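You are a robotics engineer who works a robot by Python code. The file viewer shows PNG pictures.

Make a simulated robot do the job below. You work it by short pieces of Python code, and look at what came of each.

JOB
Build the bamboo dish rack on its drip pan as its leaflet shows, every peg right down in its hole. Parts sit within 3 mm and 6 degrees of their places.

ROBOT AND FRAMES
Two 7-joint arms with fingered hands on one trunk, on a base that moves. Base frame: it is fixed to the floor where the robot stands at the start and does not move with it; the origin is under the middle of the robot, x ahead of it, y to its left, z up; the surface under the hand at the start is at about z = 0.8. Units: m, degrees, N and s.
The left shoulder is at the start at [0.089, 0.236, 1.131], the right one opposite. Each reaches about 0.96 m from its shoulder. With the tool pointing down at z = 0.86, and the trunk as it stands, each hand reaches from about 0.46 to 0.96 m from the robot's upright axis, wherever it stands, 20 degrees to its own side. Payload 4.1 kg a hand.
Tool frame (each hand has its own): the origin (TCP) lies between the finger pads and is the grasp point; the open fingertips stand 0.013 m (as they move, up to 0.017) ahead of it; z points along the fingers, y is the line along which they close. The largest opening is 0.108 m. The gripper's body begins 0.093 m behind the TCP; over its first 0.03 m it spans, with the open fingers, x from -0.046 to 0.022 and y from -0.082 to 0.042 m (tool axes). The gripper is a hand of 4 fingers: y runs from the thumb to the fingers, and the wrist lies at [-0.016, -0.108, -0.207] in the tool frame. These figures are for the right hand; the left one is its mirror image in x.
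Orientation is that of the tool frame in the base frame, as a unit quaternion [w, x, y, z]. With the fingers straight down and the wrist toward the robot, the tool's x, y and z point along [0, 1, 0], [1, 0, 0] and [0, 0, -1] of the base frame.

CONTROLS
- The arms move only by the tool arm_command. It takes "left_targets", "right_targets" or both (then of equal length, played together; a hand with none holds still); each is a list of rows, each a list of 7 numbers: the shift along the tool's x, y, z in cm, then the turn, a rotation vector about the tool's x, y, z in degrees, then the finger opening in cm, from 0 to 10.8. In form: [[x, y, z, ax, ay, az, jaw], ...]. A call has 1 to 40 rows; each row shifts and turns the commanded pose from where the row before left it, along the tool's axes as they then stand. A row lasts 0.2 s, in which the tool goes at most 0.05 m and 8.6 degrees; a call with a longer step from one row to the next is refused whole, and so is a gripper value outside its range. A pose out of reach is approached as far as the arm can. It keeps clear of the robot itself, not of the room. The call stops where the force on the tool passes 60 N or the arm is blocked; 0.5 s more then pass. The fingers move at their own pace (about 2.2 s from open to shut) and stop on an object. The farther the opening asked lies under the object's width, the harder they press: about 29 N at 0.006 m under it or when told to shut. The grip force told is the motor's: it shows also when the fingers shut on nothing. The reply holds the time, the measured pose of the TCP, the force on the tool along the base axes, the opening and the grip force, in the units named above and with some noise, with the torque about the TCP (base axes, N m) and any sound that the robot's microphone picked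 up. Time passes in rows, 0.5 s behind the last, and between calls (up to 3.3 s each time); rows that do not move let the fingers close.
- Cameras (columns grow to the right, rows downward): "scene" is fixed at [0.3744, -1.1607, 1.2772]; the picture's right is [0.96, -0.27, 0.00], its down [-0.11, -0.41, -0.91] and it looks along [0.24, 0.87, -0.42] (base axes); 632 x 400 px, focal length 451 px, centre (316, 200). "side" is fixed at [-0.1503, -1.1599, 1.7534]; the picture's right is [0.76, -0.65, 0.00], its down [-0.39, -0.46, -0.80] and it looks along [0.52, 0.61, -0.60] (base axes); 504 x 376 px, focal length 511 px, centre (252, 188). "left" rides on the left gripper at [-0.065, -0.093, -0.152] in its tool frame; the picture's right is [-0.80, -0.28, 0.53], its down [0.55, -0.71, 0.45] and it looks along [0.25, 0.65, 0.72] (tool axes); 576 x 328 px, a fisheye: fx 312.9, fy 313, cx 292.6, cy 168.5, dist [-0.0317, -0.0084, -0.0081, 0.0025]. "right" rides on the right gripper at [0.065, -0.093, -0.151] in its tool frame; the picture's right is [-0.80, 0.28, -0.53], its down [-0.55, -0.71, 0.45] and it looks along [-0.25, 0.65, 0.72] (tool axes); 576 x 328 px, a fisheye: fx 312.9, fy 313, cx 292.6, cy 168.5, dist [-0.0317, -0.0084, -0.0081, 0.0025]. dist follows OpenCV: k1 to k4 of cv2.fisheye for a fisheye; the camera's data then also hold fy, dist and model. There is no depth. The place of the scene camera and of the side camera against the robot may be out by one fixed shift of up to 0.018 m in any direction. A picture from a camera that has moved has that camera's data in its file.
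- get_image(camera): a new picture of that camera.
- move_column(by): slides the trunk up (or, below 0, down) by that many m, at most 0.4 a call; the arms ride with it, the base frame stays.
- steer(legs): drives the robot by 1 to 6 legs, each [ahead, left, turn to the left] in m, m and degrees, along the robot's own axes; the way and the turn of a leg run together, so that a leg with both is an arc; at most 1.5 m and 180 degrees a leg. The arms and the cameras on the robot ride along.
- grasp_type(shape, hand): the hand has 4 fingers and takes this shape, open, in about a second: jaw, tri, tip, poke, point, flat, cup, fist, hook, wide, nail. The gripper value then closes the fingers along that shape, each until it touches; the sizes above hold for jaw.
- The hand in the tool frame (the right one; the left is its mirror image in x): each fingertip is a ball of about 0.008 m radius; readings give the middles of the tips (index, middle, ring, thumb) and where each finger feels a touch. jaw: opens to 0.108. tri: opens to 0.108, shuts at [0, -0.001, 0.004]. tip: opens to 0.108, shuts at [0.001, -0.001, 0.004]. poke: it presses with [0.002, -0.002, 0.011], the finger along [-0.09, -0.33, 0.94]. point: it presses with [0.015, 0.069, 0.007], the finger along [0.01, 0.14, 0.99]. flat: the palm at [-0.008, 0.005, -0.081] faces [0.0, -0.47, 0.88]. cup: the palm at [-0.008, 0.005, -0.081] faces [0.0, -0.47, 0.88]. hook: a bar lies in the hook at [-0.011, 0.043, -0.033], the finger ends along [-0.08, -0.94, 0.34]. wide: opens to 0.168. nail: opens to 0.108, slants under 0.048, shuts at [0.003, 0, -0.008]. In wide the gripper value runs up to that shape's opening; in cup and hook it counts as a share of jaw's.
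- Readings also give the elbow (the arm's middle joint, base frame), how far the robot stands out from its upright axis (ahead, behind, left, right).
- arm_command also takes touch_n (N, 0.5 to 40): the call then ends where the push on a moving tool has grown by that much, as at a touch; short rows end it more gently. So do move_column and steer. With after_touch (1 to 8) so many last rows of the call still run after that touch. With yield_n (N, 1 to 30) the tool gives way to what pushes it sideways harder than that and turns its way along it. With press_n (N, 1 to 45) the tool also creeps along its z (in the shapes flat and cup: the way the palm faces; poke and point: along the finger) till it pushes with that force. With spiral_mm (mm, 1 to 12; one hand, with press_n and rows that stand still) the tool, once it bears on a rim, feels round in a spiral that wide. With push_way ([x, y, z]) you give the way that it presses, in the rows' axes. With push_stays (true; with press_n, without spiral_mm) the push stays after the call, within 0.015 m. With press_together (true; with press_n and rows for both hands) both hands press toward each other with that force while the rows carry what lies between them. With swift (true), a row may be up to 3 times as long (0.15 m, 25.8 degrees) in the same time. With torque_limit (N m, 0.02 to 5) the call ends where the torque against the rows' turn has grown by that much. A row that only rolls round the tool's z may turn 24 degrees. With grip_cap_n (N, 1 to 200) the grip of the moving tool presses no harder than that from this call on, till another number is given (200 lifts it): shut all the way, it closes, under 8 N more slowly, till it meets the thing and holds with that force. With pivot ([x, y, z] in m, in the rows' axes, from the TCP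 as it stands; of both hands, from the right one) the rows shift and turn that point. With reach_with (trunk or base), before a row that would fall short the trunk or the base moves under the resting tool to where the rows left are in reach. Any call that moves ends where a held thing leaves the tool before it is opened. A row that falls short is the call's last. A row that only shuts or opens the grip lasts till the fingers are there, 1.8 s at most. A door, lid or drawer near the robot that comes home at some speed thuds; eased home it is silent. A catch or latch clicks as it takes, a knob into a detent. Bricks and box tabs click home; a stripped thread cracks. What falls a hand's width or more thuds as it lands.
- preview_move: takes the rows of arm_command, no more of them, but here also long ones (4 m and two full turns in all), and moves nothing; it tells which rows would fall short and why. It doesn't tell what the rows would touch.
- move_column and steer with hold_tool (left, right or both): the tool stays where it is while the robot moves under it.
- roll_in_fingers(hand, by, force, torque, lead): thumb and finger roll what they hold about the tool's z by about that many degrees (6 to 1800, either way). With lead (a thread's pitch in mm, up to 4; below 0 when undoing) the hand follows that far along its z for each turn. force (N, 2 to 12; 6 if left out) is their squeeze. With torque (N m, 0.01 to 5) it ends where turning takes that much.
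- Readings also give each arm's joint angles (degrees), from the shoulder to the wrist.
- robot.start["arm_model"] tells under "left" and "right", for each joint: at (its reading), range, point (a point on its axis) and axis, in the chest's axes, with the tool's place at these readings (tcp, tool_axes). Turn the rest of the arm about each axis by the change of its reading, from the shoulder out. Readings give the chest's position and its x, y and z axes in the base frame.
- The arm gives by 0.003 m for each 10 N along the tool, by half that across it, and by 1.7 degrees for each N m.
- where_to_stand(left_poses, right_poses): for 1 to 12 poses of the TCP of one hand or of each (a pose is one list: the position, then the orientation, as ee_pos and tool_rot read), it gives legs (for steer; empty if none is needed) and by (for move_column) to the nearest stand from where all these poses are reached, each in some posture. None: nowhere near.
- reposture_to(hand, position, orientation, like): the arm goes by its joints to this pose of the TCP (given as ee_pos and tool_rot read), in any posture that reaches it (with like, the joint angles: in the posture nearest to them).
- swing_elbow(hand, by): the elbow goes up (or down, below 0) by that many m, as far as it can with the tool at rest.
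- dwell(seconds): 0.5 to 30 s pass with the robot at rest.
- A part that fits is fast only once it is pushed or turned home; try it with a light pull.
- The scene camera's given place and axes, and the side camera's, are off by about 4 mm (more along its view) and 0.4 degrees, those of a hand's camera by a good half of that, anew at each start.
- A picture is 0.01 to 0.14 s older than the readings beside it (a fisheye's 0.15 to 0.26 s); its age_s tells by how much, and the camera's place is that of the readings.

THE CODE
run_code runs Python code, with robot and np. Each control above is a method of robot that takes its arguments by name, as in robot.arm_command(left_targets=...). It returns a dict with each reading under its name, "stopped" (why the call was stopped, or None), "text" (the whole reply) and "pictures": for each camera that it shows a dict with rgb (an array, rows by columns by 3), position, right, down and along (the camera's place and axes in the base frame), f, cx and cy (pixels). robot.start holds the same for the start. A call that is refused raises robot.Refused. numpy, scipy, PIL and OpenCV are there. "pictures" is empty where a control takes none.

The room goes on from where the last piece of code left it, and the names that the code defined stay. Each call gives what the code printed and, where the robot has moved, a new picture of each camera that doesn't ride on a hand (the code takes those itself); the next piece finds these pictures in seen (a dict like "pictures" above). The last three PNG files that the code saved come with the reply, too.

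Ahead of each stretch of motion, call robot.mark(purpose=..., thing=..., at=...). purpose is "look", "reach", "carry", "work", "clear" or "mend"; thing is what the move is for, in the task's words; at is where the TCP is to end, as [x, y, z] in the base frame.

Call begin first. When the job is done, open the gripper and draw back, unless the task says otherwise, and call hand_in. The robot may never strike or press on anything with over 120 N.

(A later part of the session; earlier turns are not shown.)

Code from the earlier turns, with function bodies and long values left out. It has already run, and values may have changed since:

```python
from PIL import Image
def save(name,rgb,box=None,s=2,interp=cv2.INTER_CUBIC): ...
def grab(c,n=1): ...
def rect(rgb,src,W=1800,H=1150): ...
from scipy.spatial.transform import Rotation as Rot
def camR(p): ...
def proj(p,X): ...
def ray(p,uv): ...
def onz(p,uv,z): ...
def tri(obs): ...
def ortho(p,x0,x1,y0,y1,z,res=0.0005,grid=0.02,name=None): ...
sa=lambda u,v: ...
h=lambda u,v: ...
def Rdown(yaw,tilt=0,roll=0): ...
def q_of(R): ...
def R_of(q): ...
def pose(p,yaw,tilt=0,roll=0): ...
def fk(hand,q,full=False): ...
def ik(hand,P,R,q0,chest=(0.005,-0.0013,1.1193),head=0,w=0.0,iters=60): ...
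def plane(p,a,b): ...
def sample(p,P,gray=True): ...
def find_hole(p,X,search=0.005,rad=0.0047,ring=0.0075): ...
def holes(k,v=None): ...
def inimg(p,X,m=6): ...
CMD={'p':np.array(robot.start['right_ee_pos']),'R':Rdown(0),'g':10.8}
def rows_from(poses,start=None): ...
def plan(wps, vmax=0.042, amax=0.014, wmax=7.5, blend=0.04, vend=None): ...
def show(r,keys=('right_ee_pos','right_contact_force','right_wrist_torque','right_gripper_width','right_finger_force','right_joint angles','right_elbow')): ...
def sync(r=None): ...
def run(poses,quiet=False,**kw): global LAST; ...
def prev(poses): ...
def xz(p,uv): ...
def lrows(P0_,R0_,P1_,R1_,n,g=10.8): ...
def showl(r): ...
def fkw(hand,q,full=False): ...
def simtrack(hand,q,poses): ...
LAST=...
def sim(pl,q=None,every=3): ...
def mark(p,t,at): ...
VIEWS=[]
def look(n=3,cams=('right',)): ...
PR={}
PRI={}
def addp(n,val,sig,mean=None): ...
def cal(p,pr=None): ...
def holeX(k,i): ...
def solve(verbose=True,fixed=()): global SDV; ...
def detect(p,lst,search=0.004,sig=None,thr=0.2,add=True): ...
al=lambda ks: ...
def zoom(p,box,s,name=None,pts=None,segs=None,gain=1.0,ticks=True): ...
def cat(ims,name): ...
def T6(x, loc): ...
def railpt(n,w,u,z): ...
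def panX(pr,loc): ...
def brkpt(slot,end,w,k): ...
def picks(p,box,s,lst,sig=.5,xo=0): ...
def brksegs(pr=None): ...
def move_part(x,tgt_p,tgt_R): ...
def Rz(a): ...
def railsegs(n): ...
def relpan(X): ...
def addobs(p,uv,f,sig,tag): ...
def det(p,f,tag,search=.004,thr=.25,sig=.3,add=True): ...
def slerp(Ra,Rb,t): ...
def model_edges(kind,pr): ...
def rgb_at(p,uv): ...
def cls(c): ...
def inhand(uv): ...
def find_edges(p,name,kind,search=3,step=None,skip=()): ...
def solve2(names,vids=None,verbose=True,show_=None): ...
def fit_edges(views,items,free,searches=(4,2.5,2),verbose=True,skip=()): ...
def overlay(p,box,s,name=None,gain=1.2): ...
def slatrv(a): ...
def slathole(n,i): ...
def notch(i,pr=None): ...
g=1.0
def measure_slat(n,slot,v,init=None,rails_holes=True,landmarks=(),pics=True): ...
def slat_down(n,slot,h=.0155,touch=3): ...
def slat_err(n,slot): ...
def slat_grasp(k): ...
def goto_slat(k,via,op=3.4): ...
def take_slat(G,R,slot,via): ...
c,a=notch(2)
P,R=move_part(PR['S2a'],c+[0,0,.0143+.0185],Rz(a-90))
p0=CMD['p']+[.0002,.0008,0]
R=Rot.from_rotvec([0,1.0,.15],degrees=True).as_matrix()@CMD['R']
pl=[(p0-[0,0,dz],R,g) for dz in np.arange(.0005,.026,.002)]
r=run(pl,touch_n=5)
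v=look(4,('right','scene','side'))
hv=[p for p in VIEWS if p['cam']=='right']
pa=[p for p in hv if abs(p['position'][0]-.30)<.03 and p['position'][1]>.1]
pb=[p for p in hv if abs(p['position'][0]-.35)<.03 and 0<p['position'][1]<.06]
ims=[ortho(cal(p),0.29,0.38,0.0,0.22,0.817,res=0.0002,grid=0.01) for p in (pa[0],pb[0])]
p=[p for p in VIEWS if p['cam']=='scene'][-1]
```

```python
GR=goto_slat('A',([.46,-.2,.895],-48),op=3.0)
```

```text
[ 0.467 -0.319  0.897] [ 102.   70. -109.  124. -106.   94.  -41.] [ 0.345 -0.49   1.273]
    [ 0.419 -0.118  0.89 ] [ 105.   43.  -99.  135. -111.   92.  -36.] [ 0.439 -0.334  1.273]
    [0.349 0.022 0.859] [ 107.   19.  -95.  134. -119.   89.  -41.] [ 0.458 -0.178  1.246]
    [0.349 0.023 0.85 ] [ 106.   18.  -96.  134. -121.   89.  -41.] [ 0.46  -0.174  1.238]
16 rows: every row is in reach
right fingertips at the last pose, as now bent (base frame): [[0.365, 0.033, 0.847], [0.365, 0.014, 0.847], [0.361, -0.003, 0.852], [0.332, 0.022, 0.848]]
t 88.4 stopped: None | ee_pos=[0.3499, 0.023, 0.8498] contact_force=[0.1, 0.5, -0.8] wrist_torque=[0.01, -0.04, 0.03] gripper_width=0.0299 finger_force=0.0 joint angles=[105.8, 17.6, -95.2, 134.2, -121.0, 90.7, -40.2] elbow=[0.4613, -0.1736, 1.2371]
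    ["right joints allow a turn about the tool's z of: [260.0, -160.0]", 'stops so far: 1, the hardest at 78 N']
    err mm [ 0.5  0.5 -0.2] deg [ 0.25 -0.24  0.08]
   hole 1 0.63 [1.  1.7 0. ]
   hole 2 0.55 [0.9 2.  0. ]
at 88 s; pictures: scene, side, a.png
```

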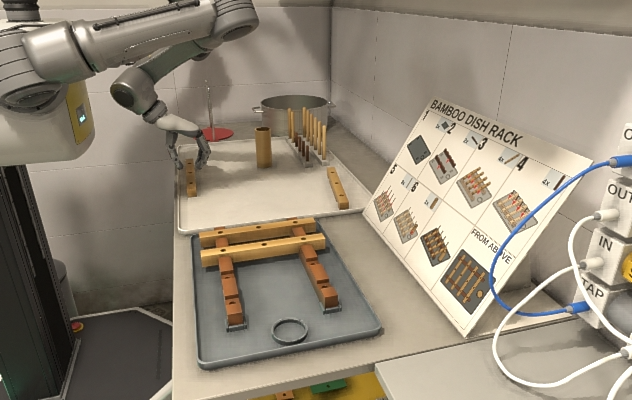

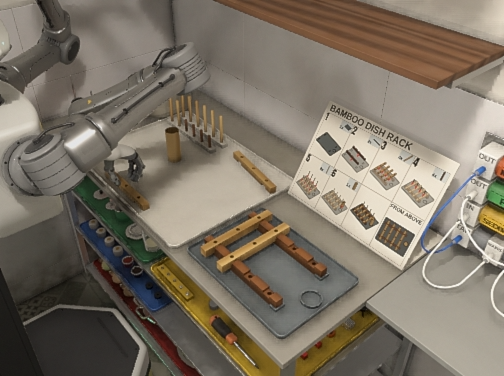

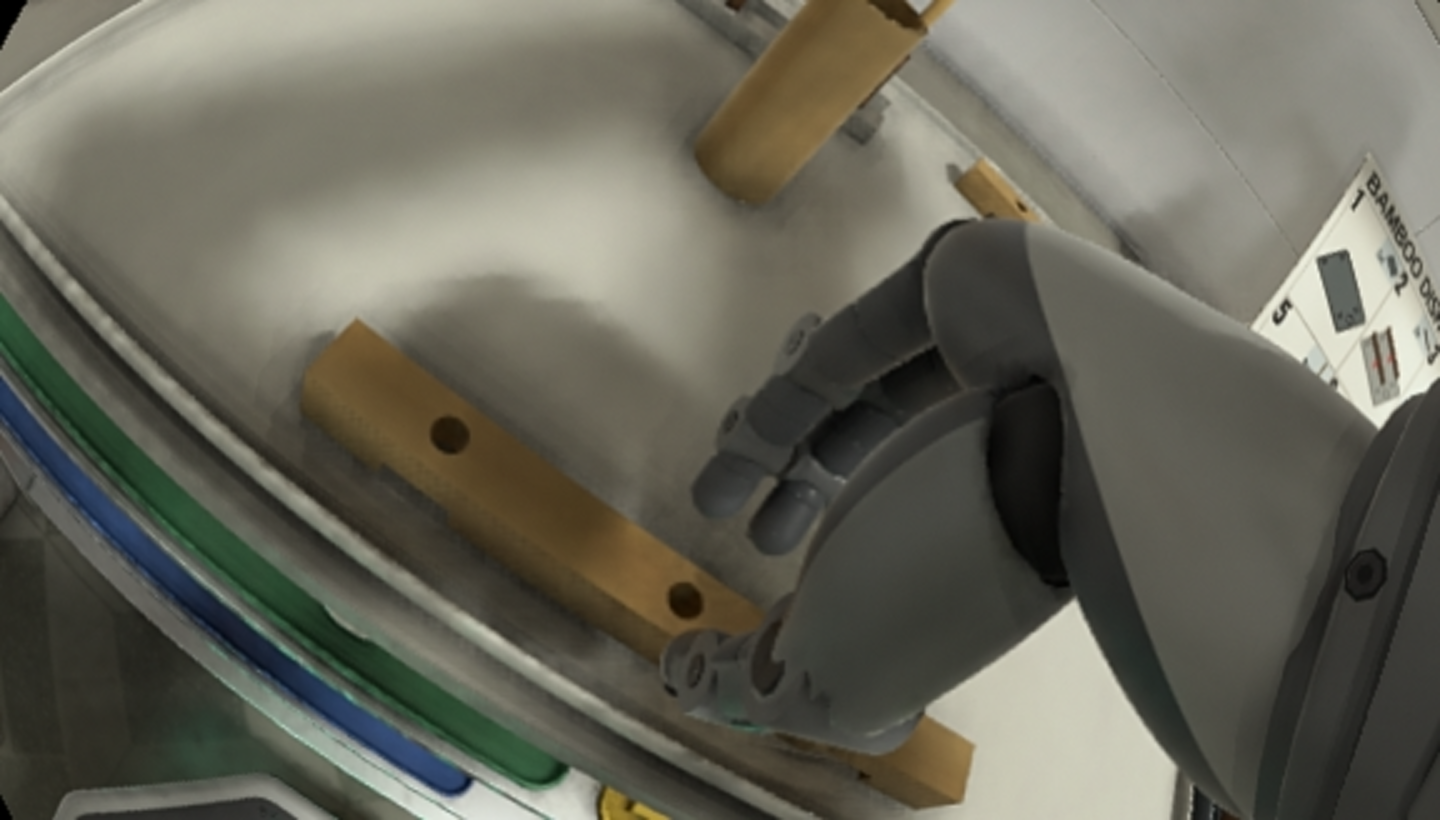

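```python
def seated(n,init,slot,others=()):
    Sc=look(4,('scene','side'));x=np.array(init).copy();x[3:5]=0;x[2]=.843
    addp(n,x,[.002,.002,.0005,.05,.05,1])
    for c in Sc:
        for i in range(3): det(Sc[c],slathole(n,i),(n,i),sig=.35)
    fit_edges(list(Sc.values()),[(n,'slat')],[n],(2.5,2),skip=('u',));slat_err(n,slot)
seated('S2',PR['S2c'],2)
def take_slat(G,R,slot,via,z=.8188):
    Gc=CMD['p']+(np.r_[G[:2],z]-LAST['right_ee_pos'])
    pl=plan([(Gc+[0,0,.018],R,CMD['g']),(Gc,R,CMD['g'])],vmax=.008,amax=.006,blend=.006);r=run(pl,touch_n=4)
    if r['stopped'] or np.linalg.norm(r['right_contact_force'])>3: return None
    r=run([(Gc,R,g)],grip_cap_n=14);print(r['right_fingertips'],r.get('right_touch'))
    c,a=notch(slot);R2=Rdown(a-90+3.8);tg=np.r_[c[:2],z+.040]+R2@[.004,.001,0]
    pl=plan([(Gc+[0,0,.065],R,g),(via[0],Rdown(via[1]),g),(tg+[0,0,.025],R2,g),(tg,R2,g)],blend=[.03,.1,.02],vmax=.04,amax=.01,wmax=8);sim(pl,every=5);o=prev(pl)
    if 'every row is in reach' not in o['text'] or r['right_gripper_width']<.013: return None
    mark('carry','light slat onto the rails',tg);r=run(pl+[pl[-1]]*3);print(r['right_fingertips'],r.get('right_touch'))
    return look(4,('right','scene','side'))
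def slat_init(v,dz=-.0085):
    t,R=v['right']['meas'];ax=Rz(-3.8)@R[:,0];return np.r_[t+R@[-.004,-.001,dz],slatrv(np.degrees(np.arctan2(ax[1],ax[0])))]
v=take_slat(GR[0]+[.001,0,0],GR[1],1,([.47,-.25,.905],-40))
if v: measure_slat('S1a',1,v,slat_init(v),landmarks=[('S2',2)])
```

```text
scene ('S2', 0) [223.2 250.4] 0.54 [-0.8 -0.3  0. ]
   scene ('S2', 1) [264.2 244.5] 0.54 [-0.8  0.2  0. ]
   scene ('S2', 2) [303.5 238.9] 0.46 [-0.5  0.5  0. ]
   side ('S2', 0) [231.9 256.7] 0.46 [-0.4  0.   0. ]
   side ('S2', 1) [254.7 243.3] 0.45 [-0.3  0.3  0. ]
   side ('S2', 2) [276.1 230.8] 0.44 [-0.6  0.2  0. ]
chi2 14.8 n 101
   S2 [  0.4728  -0.4326   0.8431  -0.0001   0.0009 -89.4741] +- [0.0002 0.0004 0.0003 0.0495 0.0495 0.1763]
   at R1s [-1.5  0.5  0.2]   at R2s [-0.8  0.3  0.4]  up [ 0. -0.]
t 90.1 stopped: None | ee_pos=[0.351, 0.0252, 0.8199] contact_force=[0.6, 0.9, -0.2] wrist_torque=[-0.01, 0.01, 0.0] gripper_width=0.0298 finger_force=0.1 joint angles=[103.6, 15.0, -98.7, 132.6, -124.7, 90.2, -38.4] elbow=[0.4633, -0.1608, 1.2144]
    ["right joints allow a turn about the tool's z of: [260.0, -160.0]", 'stops so far: 1, the hardest at 78 N']
    err mm [0.2 1.3 0.9] deg [ 0.   -0.16 -0.08]
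t 91.4 stopped: None | ee_pos=[0.351, 0.0253, 0.8198] contact_force=[-0.1, 0.4, -0.2] wrist_torque=[-0.02, 0.01, -0.03] gripper_width=0.0197 finger_force=13.3 joint angles=[103.6, 15.0, -98.7, 132.6, -124.8, 90.3, -38.4] elbow=[0.4633, -0.1608, 1.2144]
    ["right joints allow a turn about the tool's z of: [260.0, -160.0]", 'stops so far: 1, the hardest at 78 N']
    err mm [0.2 1.4 0.8] deg [ 0.09 -0.24 -0.08]
[[0.0087, 0.0154, 0.0042], [-0.0097, 0.016, 0.0034], [-0.0266, 0.0136, 0.0001], [-0.0003, -0.0166, 0.0036]] [[0.0087, 0.0106, 0.0041], [-0.0089, 0.0104, 0.0029], [-0.0277, 0.0083, 0.0005], [-0.0012, -0.0122, 0.003]]
    [ 0.378 -0.038  0.889] [ 108.   31.  -95.  138. -115.   89.  -41.] [ 0.452 -0.252  1.275]
    [ 0.45  -0.213  0.901] [ 106.   62. -105.  136. -115.   86.  -47.] [ 0.376 -0.443  1.289]
    [ 0.475 -0.401  0.892] [ 103.   84. -113.  124. -113.   85.  -51.] [ 0.266 -0.547  1.272]
    [ 0.478 -0.504  0.859] [  97.   89. -117.  111. -112.   82.  -50.] [ 0.239 -0.567  1.253]
20 rows: every row is in reach
right fingertips at the last pose, as now bent (base frame): [[0.487, -0.518, 0.855], [0.468, -0.52, 0.856], [0.451, -0.519, 0.859], [0.476, -0.486, 0.856]]
t 97.2 stopped: None | ee_pos=[0.4777, -0.5026, 0.8591] contact_force=[0.1, -0.3, -0.5] wrist_torque=[0.01, 0.0, 0.01] gripper_width=0.0175 finger_force=14.6 joint angles=[97.6, 89.6, -115.9, 112.0, -111.7, 83.0, -50.1] elbow=[0.2346, -0.5723, 1.2546]
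    ["right joints allow a turn about the tool's z of: [250.0, -80.0]", 'stops so far: 1, the hardest at 78 N']
    err mm [-0.3  1.1  0.3] deg [ 0.23  0.01 -0.35]
[[0.0087, 0.0154, 0.0042], [-0.0092, 0.016, 0.0044], [-0.0266, 0.0136, 0.0001], [-0.0003, -0.0166, 0.0036]] [[0.0089, 0.0106, 0.0045], [-0.0092, 0.0096, 0.0045], [-0.0268, 0.0084, 0.0001], [-0.0012, -0.0132, 0.0027]]
   right ('S1a', 0) [385. 285.] 0.84 [-0.2 -3.4  0. ]
   right ('S1a', 1) [300.  229.8] 0.81 [ 0.5 -1.8  0. ]
   right ('S1a', 2) [193.6 153.2] 0.81 [ 0.4 -1.   0. ]
   scene ('S1a', 0) [227.8 259.4] 0.61 [ 2.1 -3.6  0. ]
   scene ('S1a', 2) [314.8 247.1] 0.47 [ 0.9 -4.8  0. ]
   side ('S1a', 0) [251.8 265.4] 0.59 [ 2.8 -4.2  0. ]
   side ('S1a', 2) [296.7 238.2] 0.44 [ 1.4 -4.4  0. ]
   right ('S2', 2) [117.3 271. ] 0.80 [-1.3  2.   0. ]
   right ('R1s', 0) [228.9 122.6] 0.78 [-2.  1.  0.]
chi2 90.1 n 266
   S1a [  0.4759  -0.5054   0.867    0.1123   0.954  -89.5318] +- [0.0001 0.0002 0.0001 0.4029 0.4062 0.068 ]
   v65 [-0.0012 -0.0019  0.0008  0.0313  0.0142 -0.1267] +- [0.0003 0.0003 0.0002 0.0581 0.0699 0.0578]
   at R1s [ 1.6 -2.2 23.4]   at R2s [ 2.1 -2.2 25. ]  up [ 0.5 -0.7]
at 97 s; pictures: scene, side, a.png, b.png
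```

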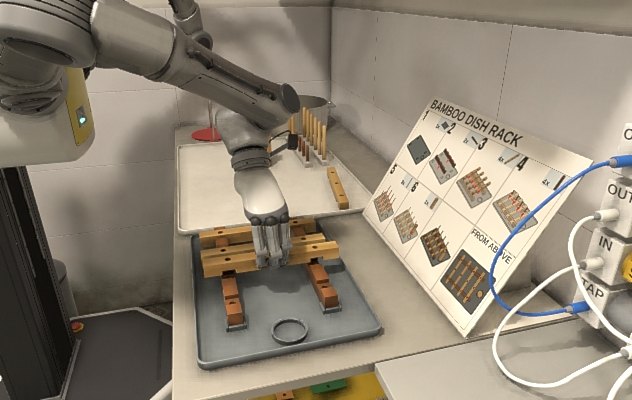

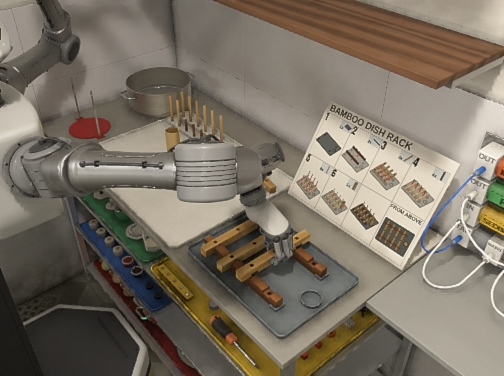

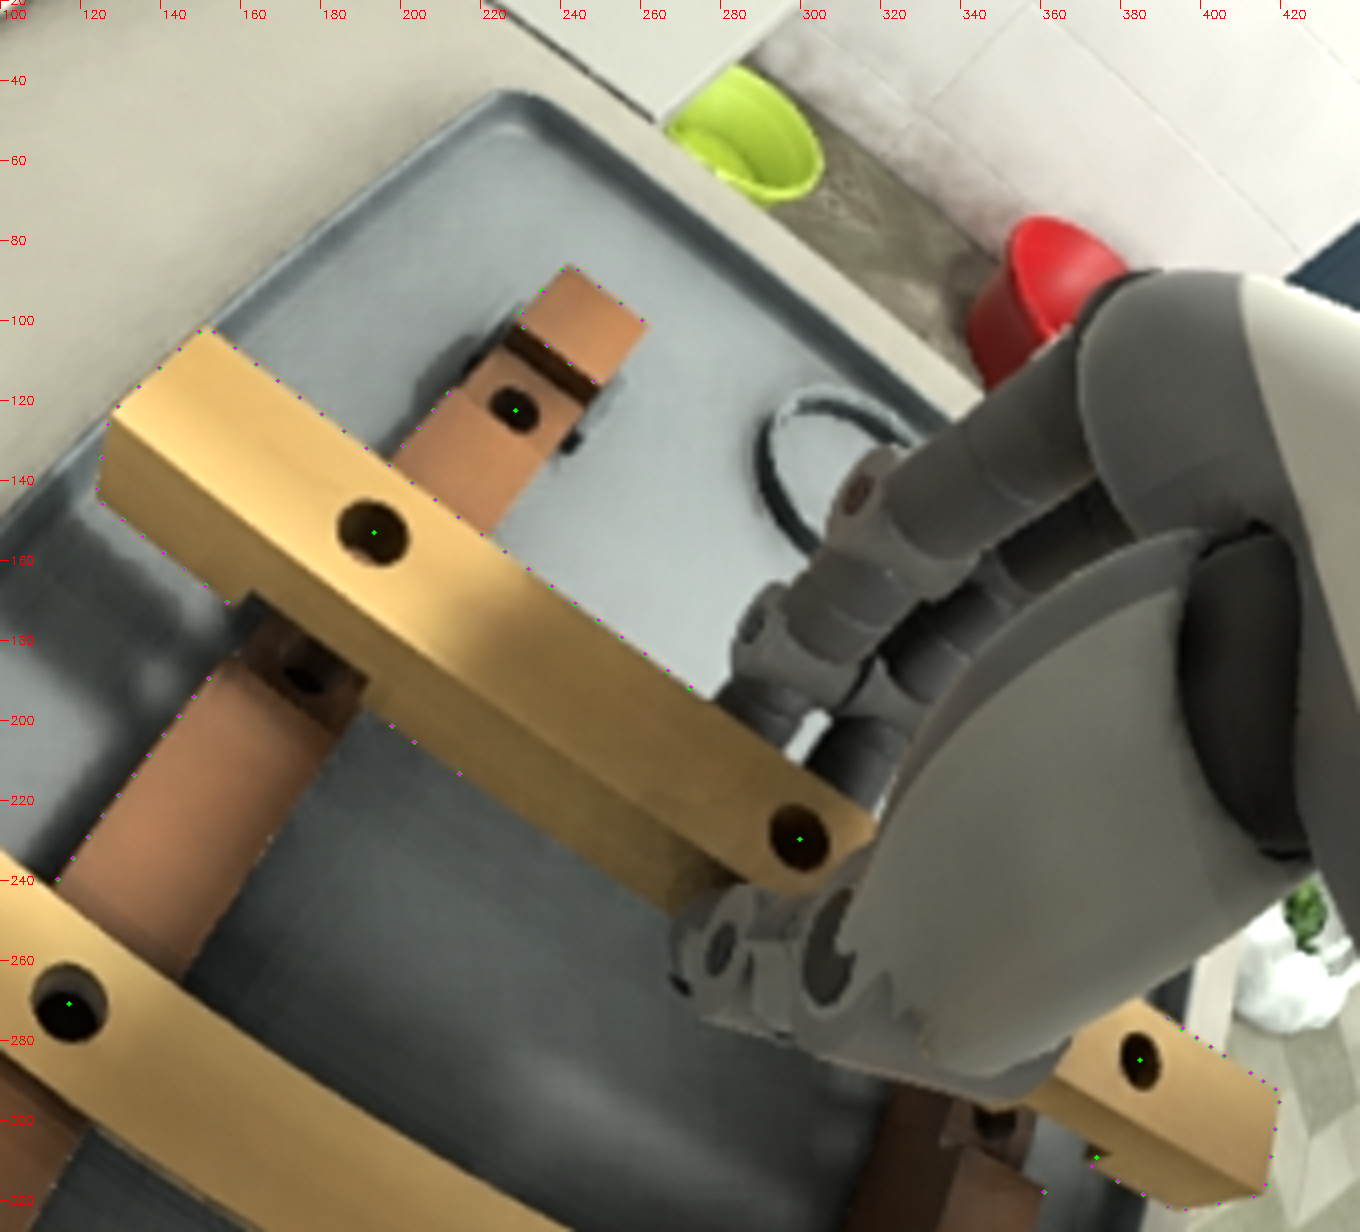

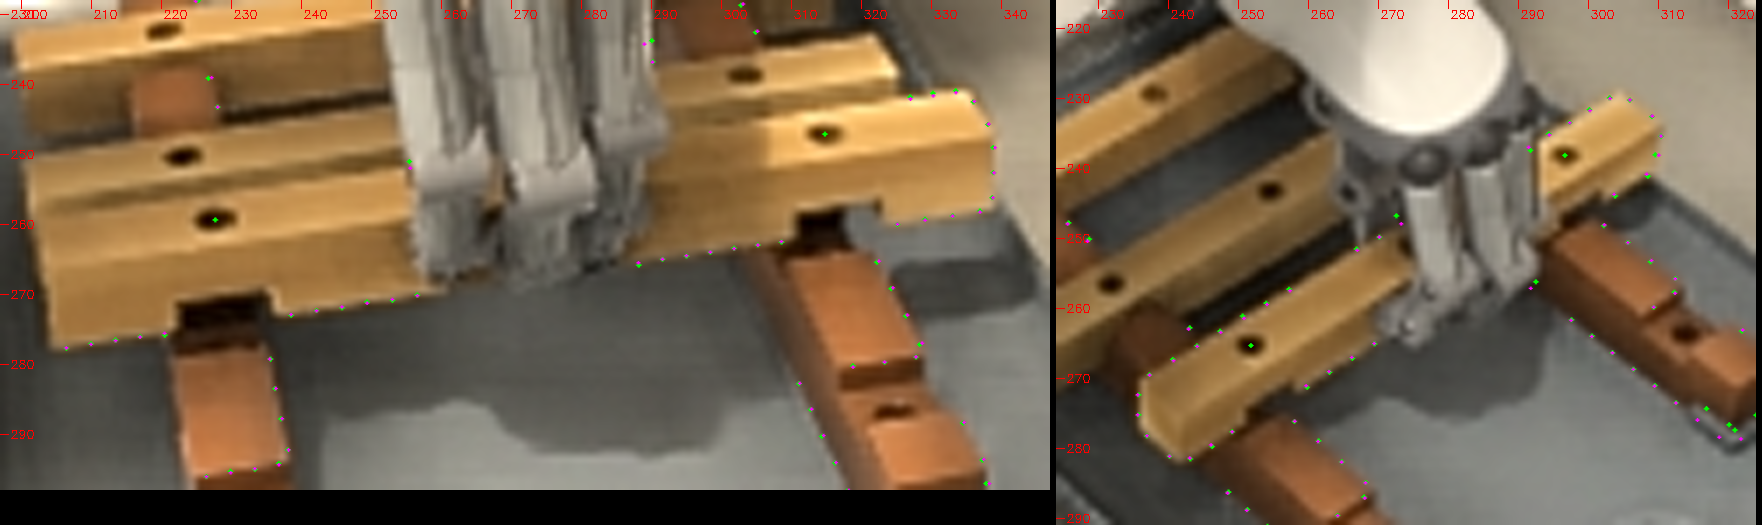

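```python
def refit_rails(v,n):
    for k in('R1s','R2s'): PRI[k]=(PR[k].copy(),np.array([.0008,.0008,.0002,.03,.03,.3]))
    solve2([n,'R1s','R2s'],[p['id'] for p in v.values()])
refit_rails(v,'S1a');slat_err('S1a',1)
def slat_down(n,slot,h=.018,touch=4):
    c,a=notch(slot);P,R=move_part(PR[n],c+[0,0,.0143+h],Rz(a-90))
    pl=[(CMD['p']*.5+P*.5,slerp(CMD['R'],R,.5),g),(P,R,g),(P-[0,0,.001],R,g)]+[(P-[0,0,dz],R,g) for dz in np.arange(.003,h+.008,.0022)]
    mark('work','light slat into the notches of both rails',P-[0,0,h])
    z0=LAST['right_ee_pos'][2]-CMD['p'][2]
    r=run(pl,touch_n=touch);left=r['right_ee_pos'][2]-z0-(P[2]-h);print('left to seat mm',round(left*1000,1))
    if r['stopped']: CMD['p'][2]=r['right_ee_pos'][2]
    return np.r_[c+[0,0,.0143+max(left,0)],0,0,a-90]
x=slat_down('S1a',1)
v=look(4,('right','scene','side'));measure_slat('S1b',1,v,x,landmarks=[('S2',2)])
```

```text
chi2 83.6 n 266
   S1a [  0.4756  -0.5057   0.8672   0.0576   0.9739 -89.4559] +- [0.0001 0.0002 0.0002 0.4013 0.4062 0.0757]
   R1s [ 0.5487 -0.4674  0.8288  0.0074 -0.0025  0.0991] +- [0.0001 0.0003 0.0002 0.0294 0.03   0.0707]
   R2s [ 0.3987 -0.4684  0.8286  0.001  -0.0035  0.0203] +- [0.0002 0.0004 0.0002 0.0295 0.03   0.0988]
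   v65 [-0.0007 -0.0019  0.0011 -0.0037  0.0349 -0.0392] +- [0.0003 0.0003 0.0002 0.0669 0.0709 0.0684]
   at R1s [ 1.6 -2.4 23.3]   at R2s [ 1.7 -2.8 25. ]  up [ 0.6 -0.7]
t 100.4 stopped: stopped in row 13 (right hand): the force on the tool changed by as much as was asked; the commanded pose now lies on the row's line, as far along as the tool got | ee_pos=[0.4756, -0.5016, 0.8355] contact_force=[0.5, -0.7, 0.8] wrist_torque=[0.01, 0.01, -0.03] gripper_width=0.0183 finger_force=13.9 joint angles=[94.5, 87.6, -116.1, 112.3, -114.1, 81.4, -46.2] elbow=[0.2487, -0.5684, 1.2414]
    ["right joints allow a turn about the tool's z of: [250.0, -80.0]", 'stops so far: 1, the hardest at 78 N', "stopped in row 13 (right hand): the force on the tool changed by as much as was asked; the commanded pose now lies on the row's line, as far along as the tool got"]
    err mm [-0.7 -0.5  7.9] deg [0.32 0.23 0.04]
left to seat mm 0.6
   right ('S1b', 0) [385.2 286.4] 0.81 [-1.4  2.5  0. ]
   right ('S1b', 1) [300.6 230.4] 0.69 [-1.9  2.4  0. ]
   right ('S1b', 2) [194.6 152.8] 0.82 [-2.   1.8  0. ]
   scene ('S1b', 0) [227.3 271.4] 0.61 [-0.5 -0.7  0. ]
   scene ('S1b', 2) [313.6 258.1] 0.47 [-0.6 -0.7  0. ]
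   side ('S1b', 0) [250.2 272.3] 0.55 [-0.2 -0.1  0. ]
   side ('S1b', 2) [294.7 244.8] 0.41 [-0.8 -0.5  0. ]
   right ('S2', 2) [119.2 255.3] 0.77 [-1.8  1.5  0. ]
   right ('R1s', 0) [241.6 101.6] 0.72 [-2.1  0.7  0. ]
chi2 79.9 n 283
   S1b [  0.4737  -0.5025   0.8429  -0.0757  -0.3735 -89.8713] +- [0.0001 0.0002 0.0001 0.3973 0.396  0.0669]
   v68 [-0.001  -0.002   0.0007 -0.0096  0.0038 -0.0763] +- [0.0003 0.0002 0.0001 0.0521 0.069  0.0548]
   at R1s [-0.1  0.   0.1]   at R2s [-0.   0.7 -0.3]  up [-0.2  0.3]
at 100 s; pictures: scene, side, a.png, b.png
```

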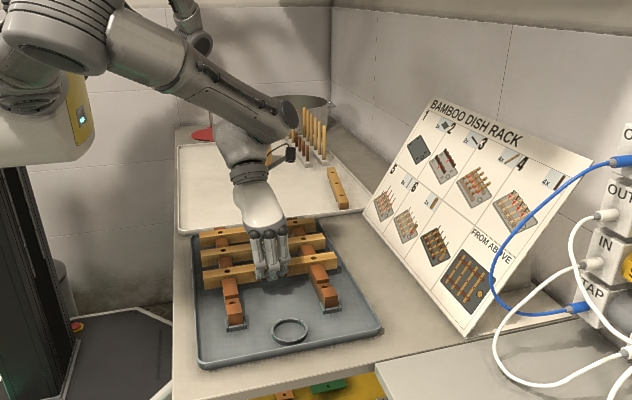

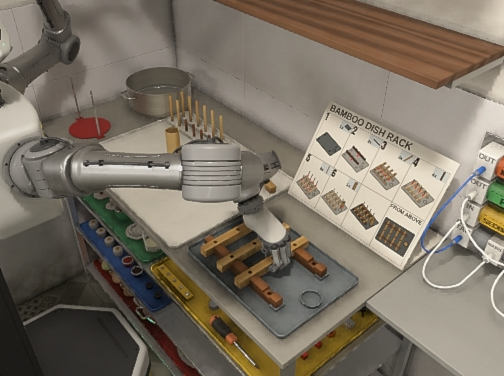

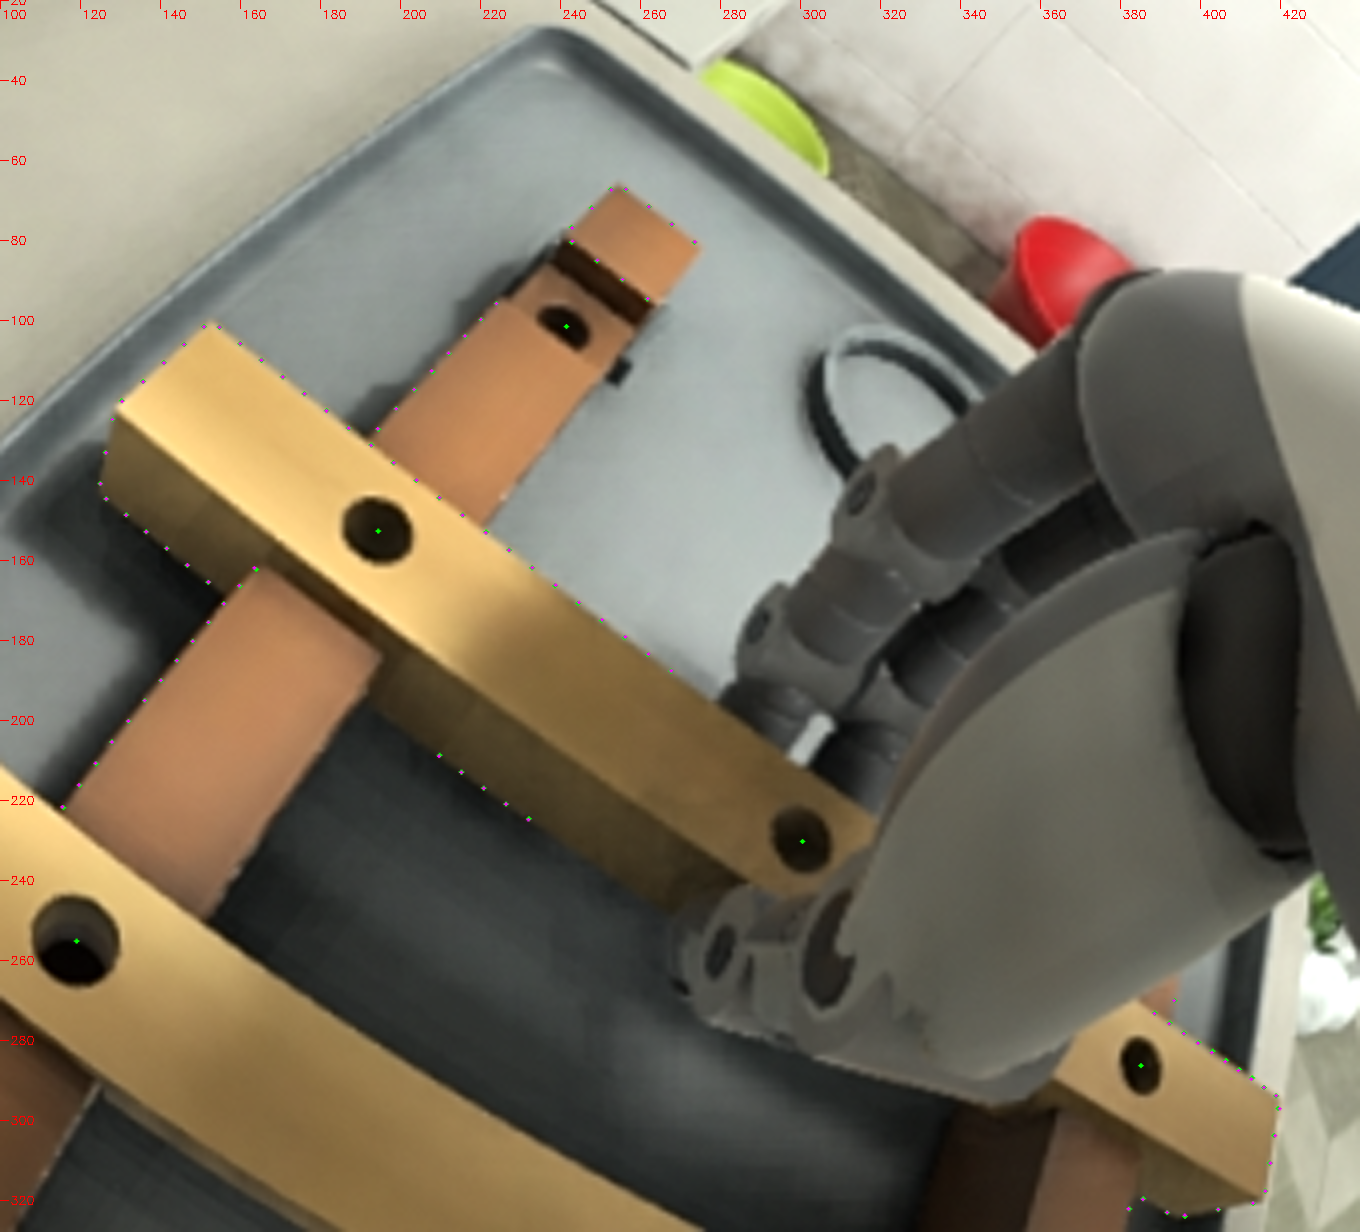

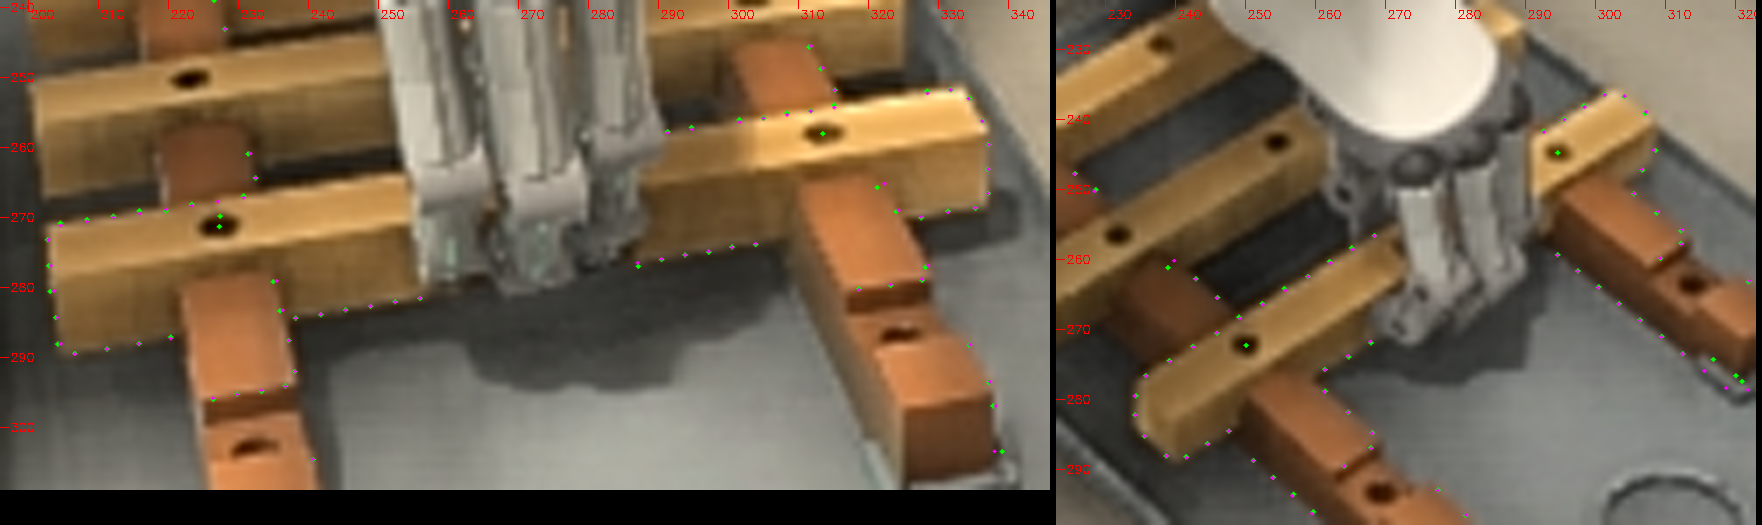

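```python
GR=goto_slat('D',([.57,-.31,.90],-50),op=3.3)
seated('S1',PR['S1b'],1)
```

```text
[ 0.523 -0.406  0.895] [ 102.   80. -111.  115. -112.   84.  -56.] [ 0.288 -0.536  1.268]
    [ 0.632 -0.238  0.892] [ 101.   61. -106.  104. -114.   69.  -78.] [ 0.384 -0.447  1.263]
    [ 0.705 -0.152  0.85 ] [  96.   49. -103.   88. -114.   52. -101.] [ 0.43  -0.394  1.22 ]
15 rows: every row is in reach
right fingertips at the last pose, as now bent (base frame): [[0.721, -0.146, 0.846], [0.718, -0.163, 0.846], [0.715, -0.18, 0.85], [0.687, -0.15, 0.847]]
t 105.9 stopped: None | ee_pos=[0.706, -0.1514, 0.8508] contact_force=[0.5, -0.2, -0.2] wrist_torque=[-0.03, -0.02, 0.0] gripper_width=0.0324 finger_force=0.0 joint angles=[96.1, 50.1, -103.1, 89.1, -114.4, 52.3, -100.4] elbow=[0.4282, -0.3972, 1.2237]
    ["right joints allow a turn about the tool's z of: [130.0, -30.0]", 'stops so far: 1, the hardest at 78 N']
    err mm [1.4 0.6 0.8] deg [ 0.09  0.08 -0.1 ]
   hole 1 0.45 [ 1.3 -2.9  0. ]
   hole 2 0.56 [ 1.4 -2.4  0. ]
   scene ('S1', 0) [227.3 271.4] 0.56 [-0.5 -0.6  0. ]
   scene ('S1', 1) [271.5 264.5] 0.53 [-0.3 -0.1  0. ]
   scene ('S1', 2) [313.5 258.1] 0.46 [-0.4  0.   0. ]
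   side ('S1', 0) [250.1 272.3] 0.52 [ 0.1 -0.3  0. ]
   side ('S1', 1) [273.  258.2] 0.48 [-0.3 -0.3  0. ]
   side ('S1', 2) [294.7 244.8] 0.39 [-0.3 -0.2  0. ]
chi2 11.9 n 99
   S1 [  0.4735  -0.5029   0.8432   0.004   -0.0039 -89.8443] +- [0.0002 0.0004 0.0003 0.0495 0.0495 0.1578]
   at R1s [-0.3 -0.2  0.2]   at R2s [-0.2  0.4  0.3]  up [-0. -0.]
at 106 s; pictures: scene, side, a.png
```

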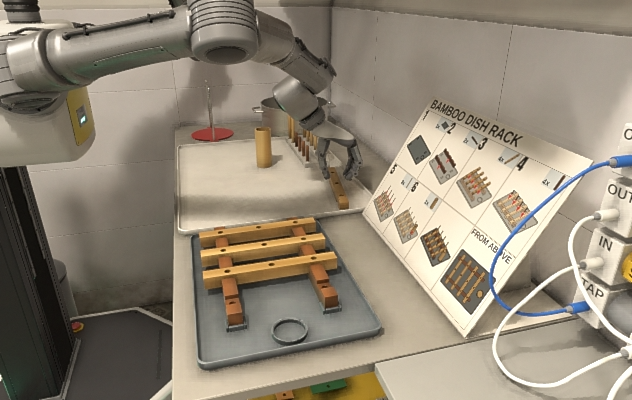

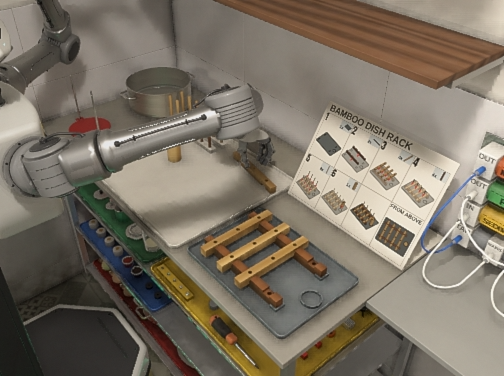

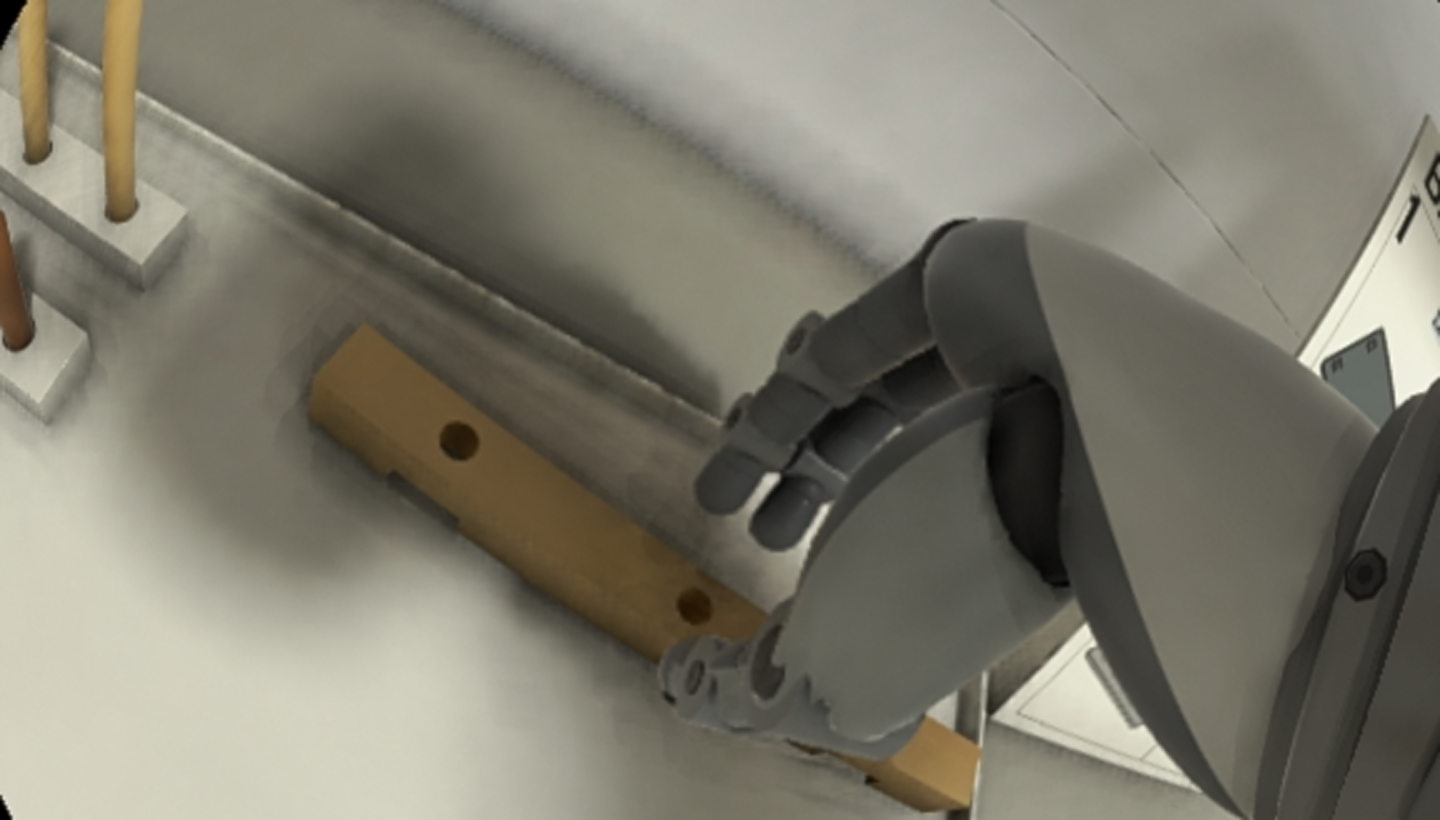

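```python
v=take_slat(GR[0],GR[1],0,([.56,-.33,.905],-42))
if v:
    measure_slat('S0a',0,v,slat_init(v),landmarks=[('S1',2)]);refit_rails(v,'S0a');slat_err('S0a',0)
```

```text
t 107.6 stopped: None | ee_pos=[0.7039, -0.1558, 0.8184] contact_force=[-0.2, 0.5, 0.5] wrist_torque=[0.0, -0.01, 0.0] gripper_width=0.0324 finger_force=0.0 joint angles=[93.3, 48.7, -103.6, 88.2, -117.6, 51.0, -98.2] elbow=[0.4354, -0.3954, 1.2042]
    ["right joints allow a turn about the tool's z of: [140.0, -30.0]", 'stops so far: 1, the hardest at 78 N']
    err mm [-0.7 -0.6  0.4] deg [ 0.17  0.15 -0.1 ]
t 108.9 stopped: None | ee_pos=[0.7039, -0.1556, 0.8188] contact_force=[-0.5, 0.7, 0.0] wrist_torque=[-0.01, 0.01, 0.01] gripper_width=0.0175 finger_force=13.9 joint angles=[93.4, 48.8, -103.6, 88.2, -117.7, 51.0, -98.1] elbow=[0.4354, -0.3954, 1.2042]
    ["right joints allow a turn about the tool's z of: [140.0, -30.0]", 'stops so far: 1, the hardest at 78 N']
    err mm [-0.7 -0.4  0.8] deg [ 0.09  0.08 -0.1 ]
[[0.0083, 0.0158, 0.004], [-0.0102, 0.0168, 0.0037], [-0.0273, 0.0142, -0.0001], [0.0, -0.0169, 0.0033]] [[0.0093, 0.0111, 0.0035], [-0.0093, 0.0109, 0.004], [-0.0268, 0.0081, -0.0009], [-0.0013, -0.0121, 0.0027]]
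    [ 0.661 -0.208  0.89 ] [ 100.   59. -104.   99. -114.   61.  -91.] [ 0.395 -0.438  1.254]
    [ 0.552 -0.366  0.9  ] [ 102.   79. -109.  116. -115.   76.  -69.] [ 0.297 -0.53   1.27 ]
    [ 0.488 -0.544  0.886] [  99.   95. -114.  108. -113.   80.  -64.] [ 0.201 -0.583  1.254]
    [ 0.478 -0.574  0.859] [  95.   95. -116.  105. -113.   77.  -61.] [ 0.201 -0.585  1.246]
18 rows: every row is in reach
right fingertips at the last pose, as now bent (base frame): [[0.487, -0.589, 0.853], [0.469, -0.59, 0.853], [0.452, -0.589, 0.857], [0.476, -0.556, 0.854]]
t 114.4 stopped: None | ee_pos=[0.4775, -0.5744, 0.8571] contact_force=[-0.1, 0.3, -1.1] wrist_torque=[-0.04, 0.03, 0.02] gripper_width=0.0167 finger_force=13.9 joint angles=[93.2, 95.9, -113.4, 105.7, -113.9, 77.9, -60.8] elbow=[0.1985, -0.5908, 1.2425]
    ["right joints allow a turn about the tool's z of: [260.0, -70.0]", 'stops so far: 1, the hardest at 78 N']
    err mm [-0.4 -0.8 -1.7] deg [0.45 0.25 0.06]
[[0.0084, 0.0161, 0.0043], [-0.0101, 0.0143, 0.0045], [-0.0281, 0.013, 0.0004], [0.0006, -0.018, 0.0033]] [[0.0094, 0.0106, 0.0049], [-0.0086, 0.0099, 0.0043], [-0.0272, 0.0081, 0.0003], [-0.0007, -0.0116, 0.0028]]
   right ('S0a', 0) [384.  285.4] 0.85 [0.3 0.3 0. ]
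   right ('S0a', 1) [297.4 226.8] 0.80 [1.9 0.1 0. ]
   right ('S0a', 2) [191.5 147.5] 0.80 [ 2.2 -0.7  0. ]
   scene ('S0a', 0) [233.8 282.5] 0.60 [4.9 3.6 0. ]
   scene ('S0a', 2) [328.7 269.2] 0.57 [ 5. -2.  0.]
   side ('S0a', 0) [271.8 281.3] 0.51 [6.8 1.  0. ]
   side ('S0a', 2) [317.4 252.9] 0.42 [ 5.2 -2.6  0. ]
   right ('S1', 2) [116.5 267.8] 0.79 [-2.5  2.7  0. ]
chi2 85.7 n 221
   S0a [  0.4783  -0.5754   0.8674  -0.9597   0.2758 -90.4613] +- [0.0001 0.0002 0.0002 0.3859 0.3855 0.0734]
   v74 [-0.0008 -0.0033  0.0003 -0.0437  0.0104 -0.0678] +- [0.0003 0.0003 0.0002 0.0707 0.0714 0.0668]
   at R1s [ 4.2 -3.7 23.4]   at R2s [ 4.3 -1.5 25.6]  up [0.8 0.4]
chi2 81.9 n 221
   S0a [  0.4782  -0.5755   0.8675  -0.9674   0.2836 -90.4615] +- [0.0001 0.0002 0.0002 0.3863 0.3856 0.0748]
   R1s [ 0.5486 -0.4672  0.8288  0.0037 -0.0037  0.0519] +- [0.0002 0.0004 0.0002 0.0297 0.03   0.0926]
   R2s [ 0.3985 -0.4679  0.8288 -0.0071 -0.0038 -0.009 ] +- [0.0002 0.0005 0.0002 0.0296 0.03   0.0928]
   v74 [-0.0006 -0.0033  0.0003 -0.0453  0.0068 -0.0624] +- [0.0003 0.0003 0.0002 0.0717 0.0715 0.0687]
   at R1s [ 4.3 -4.1 23.4]   at R2s [ 4.5 -2.1 25.4]  up [0.8 0.4]
at 114 s; pictures: scene, side, a.png, b.png
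```

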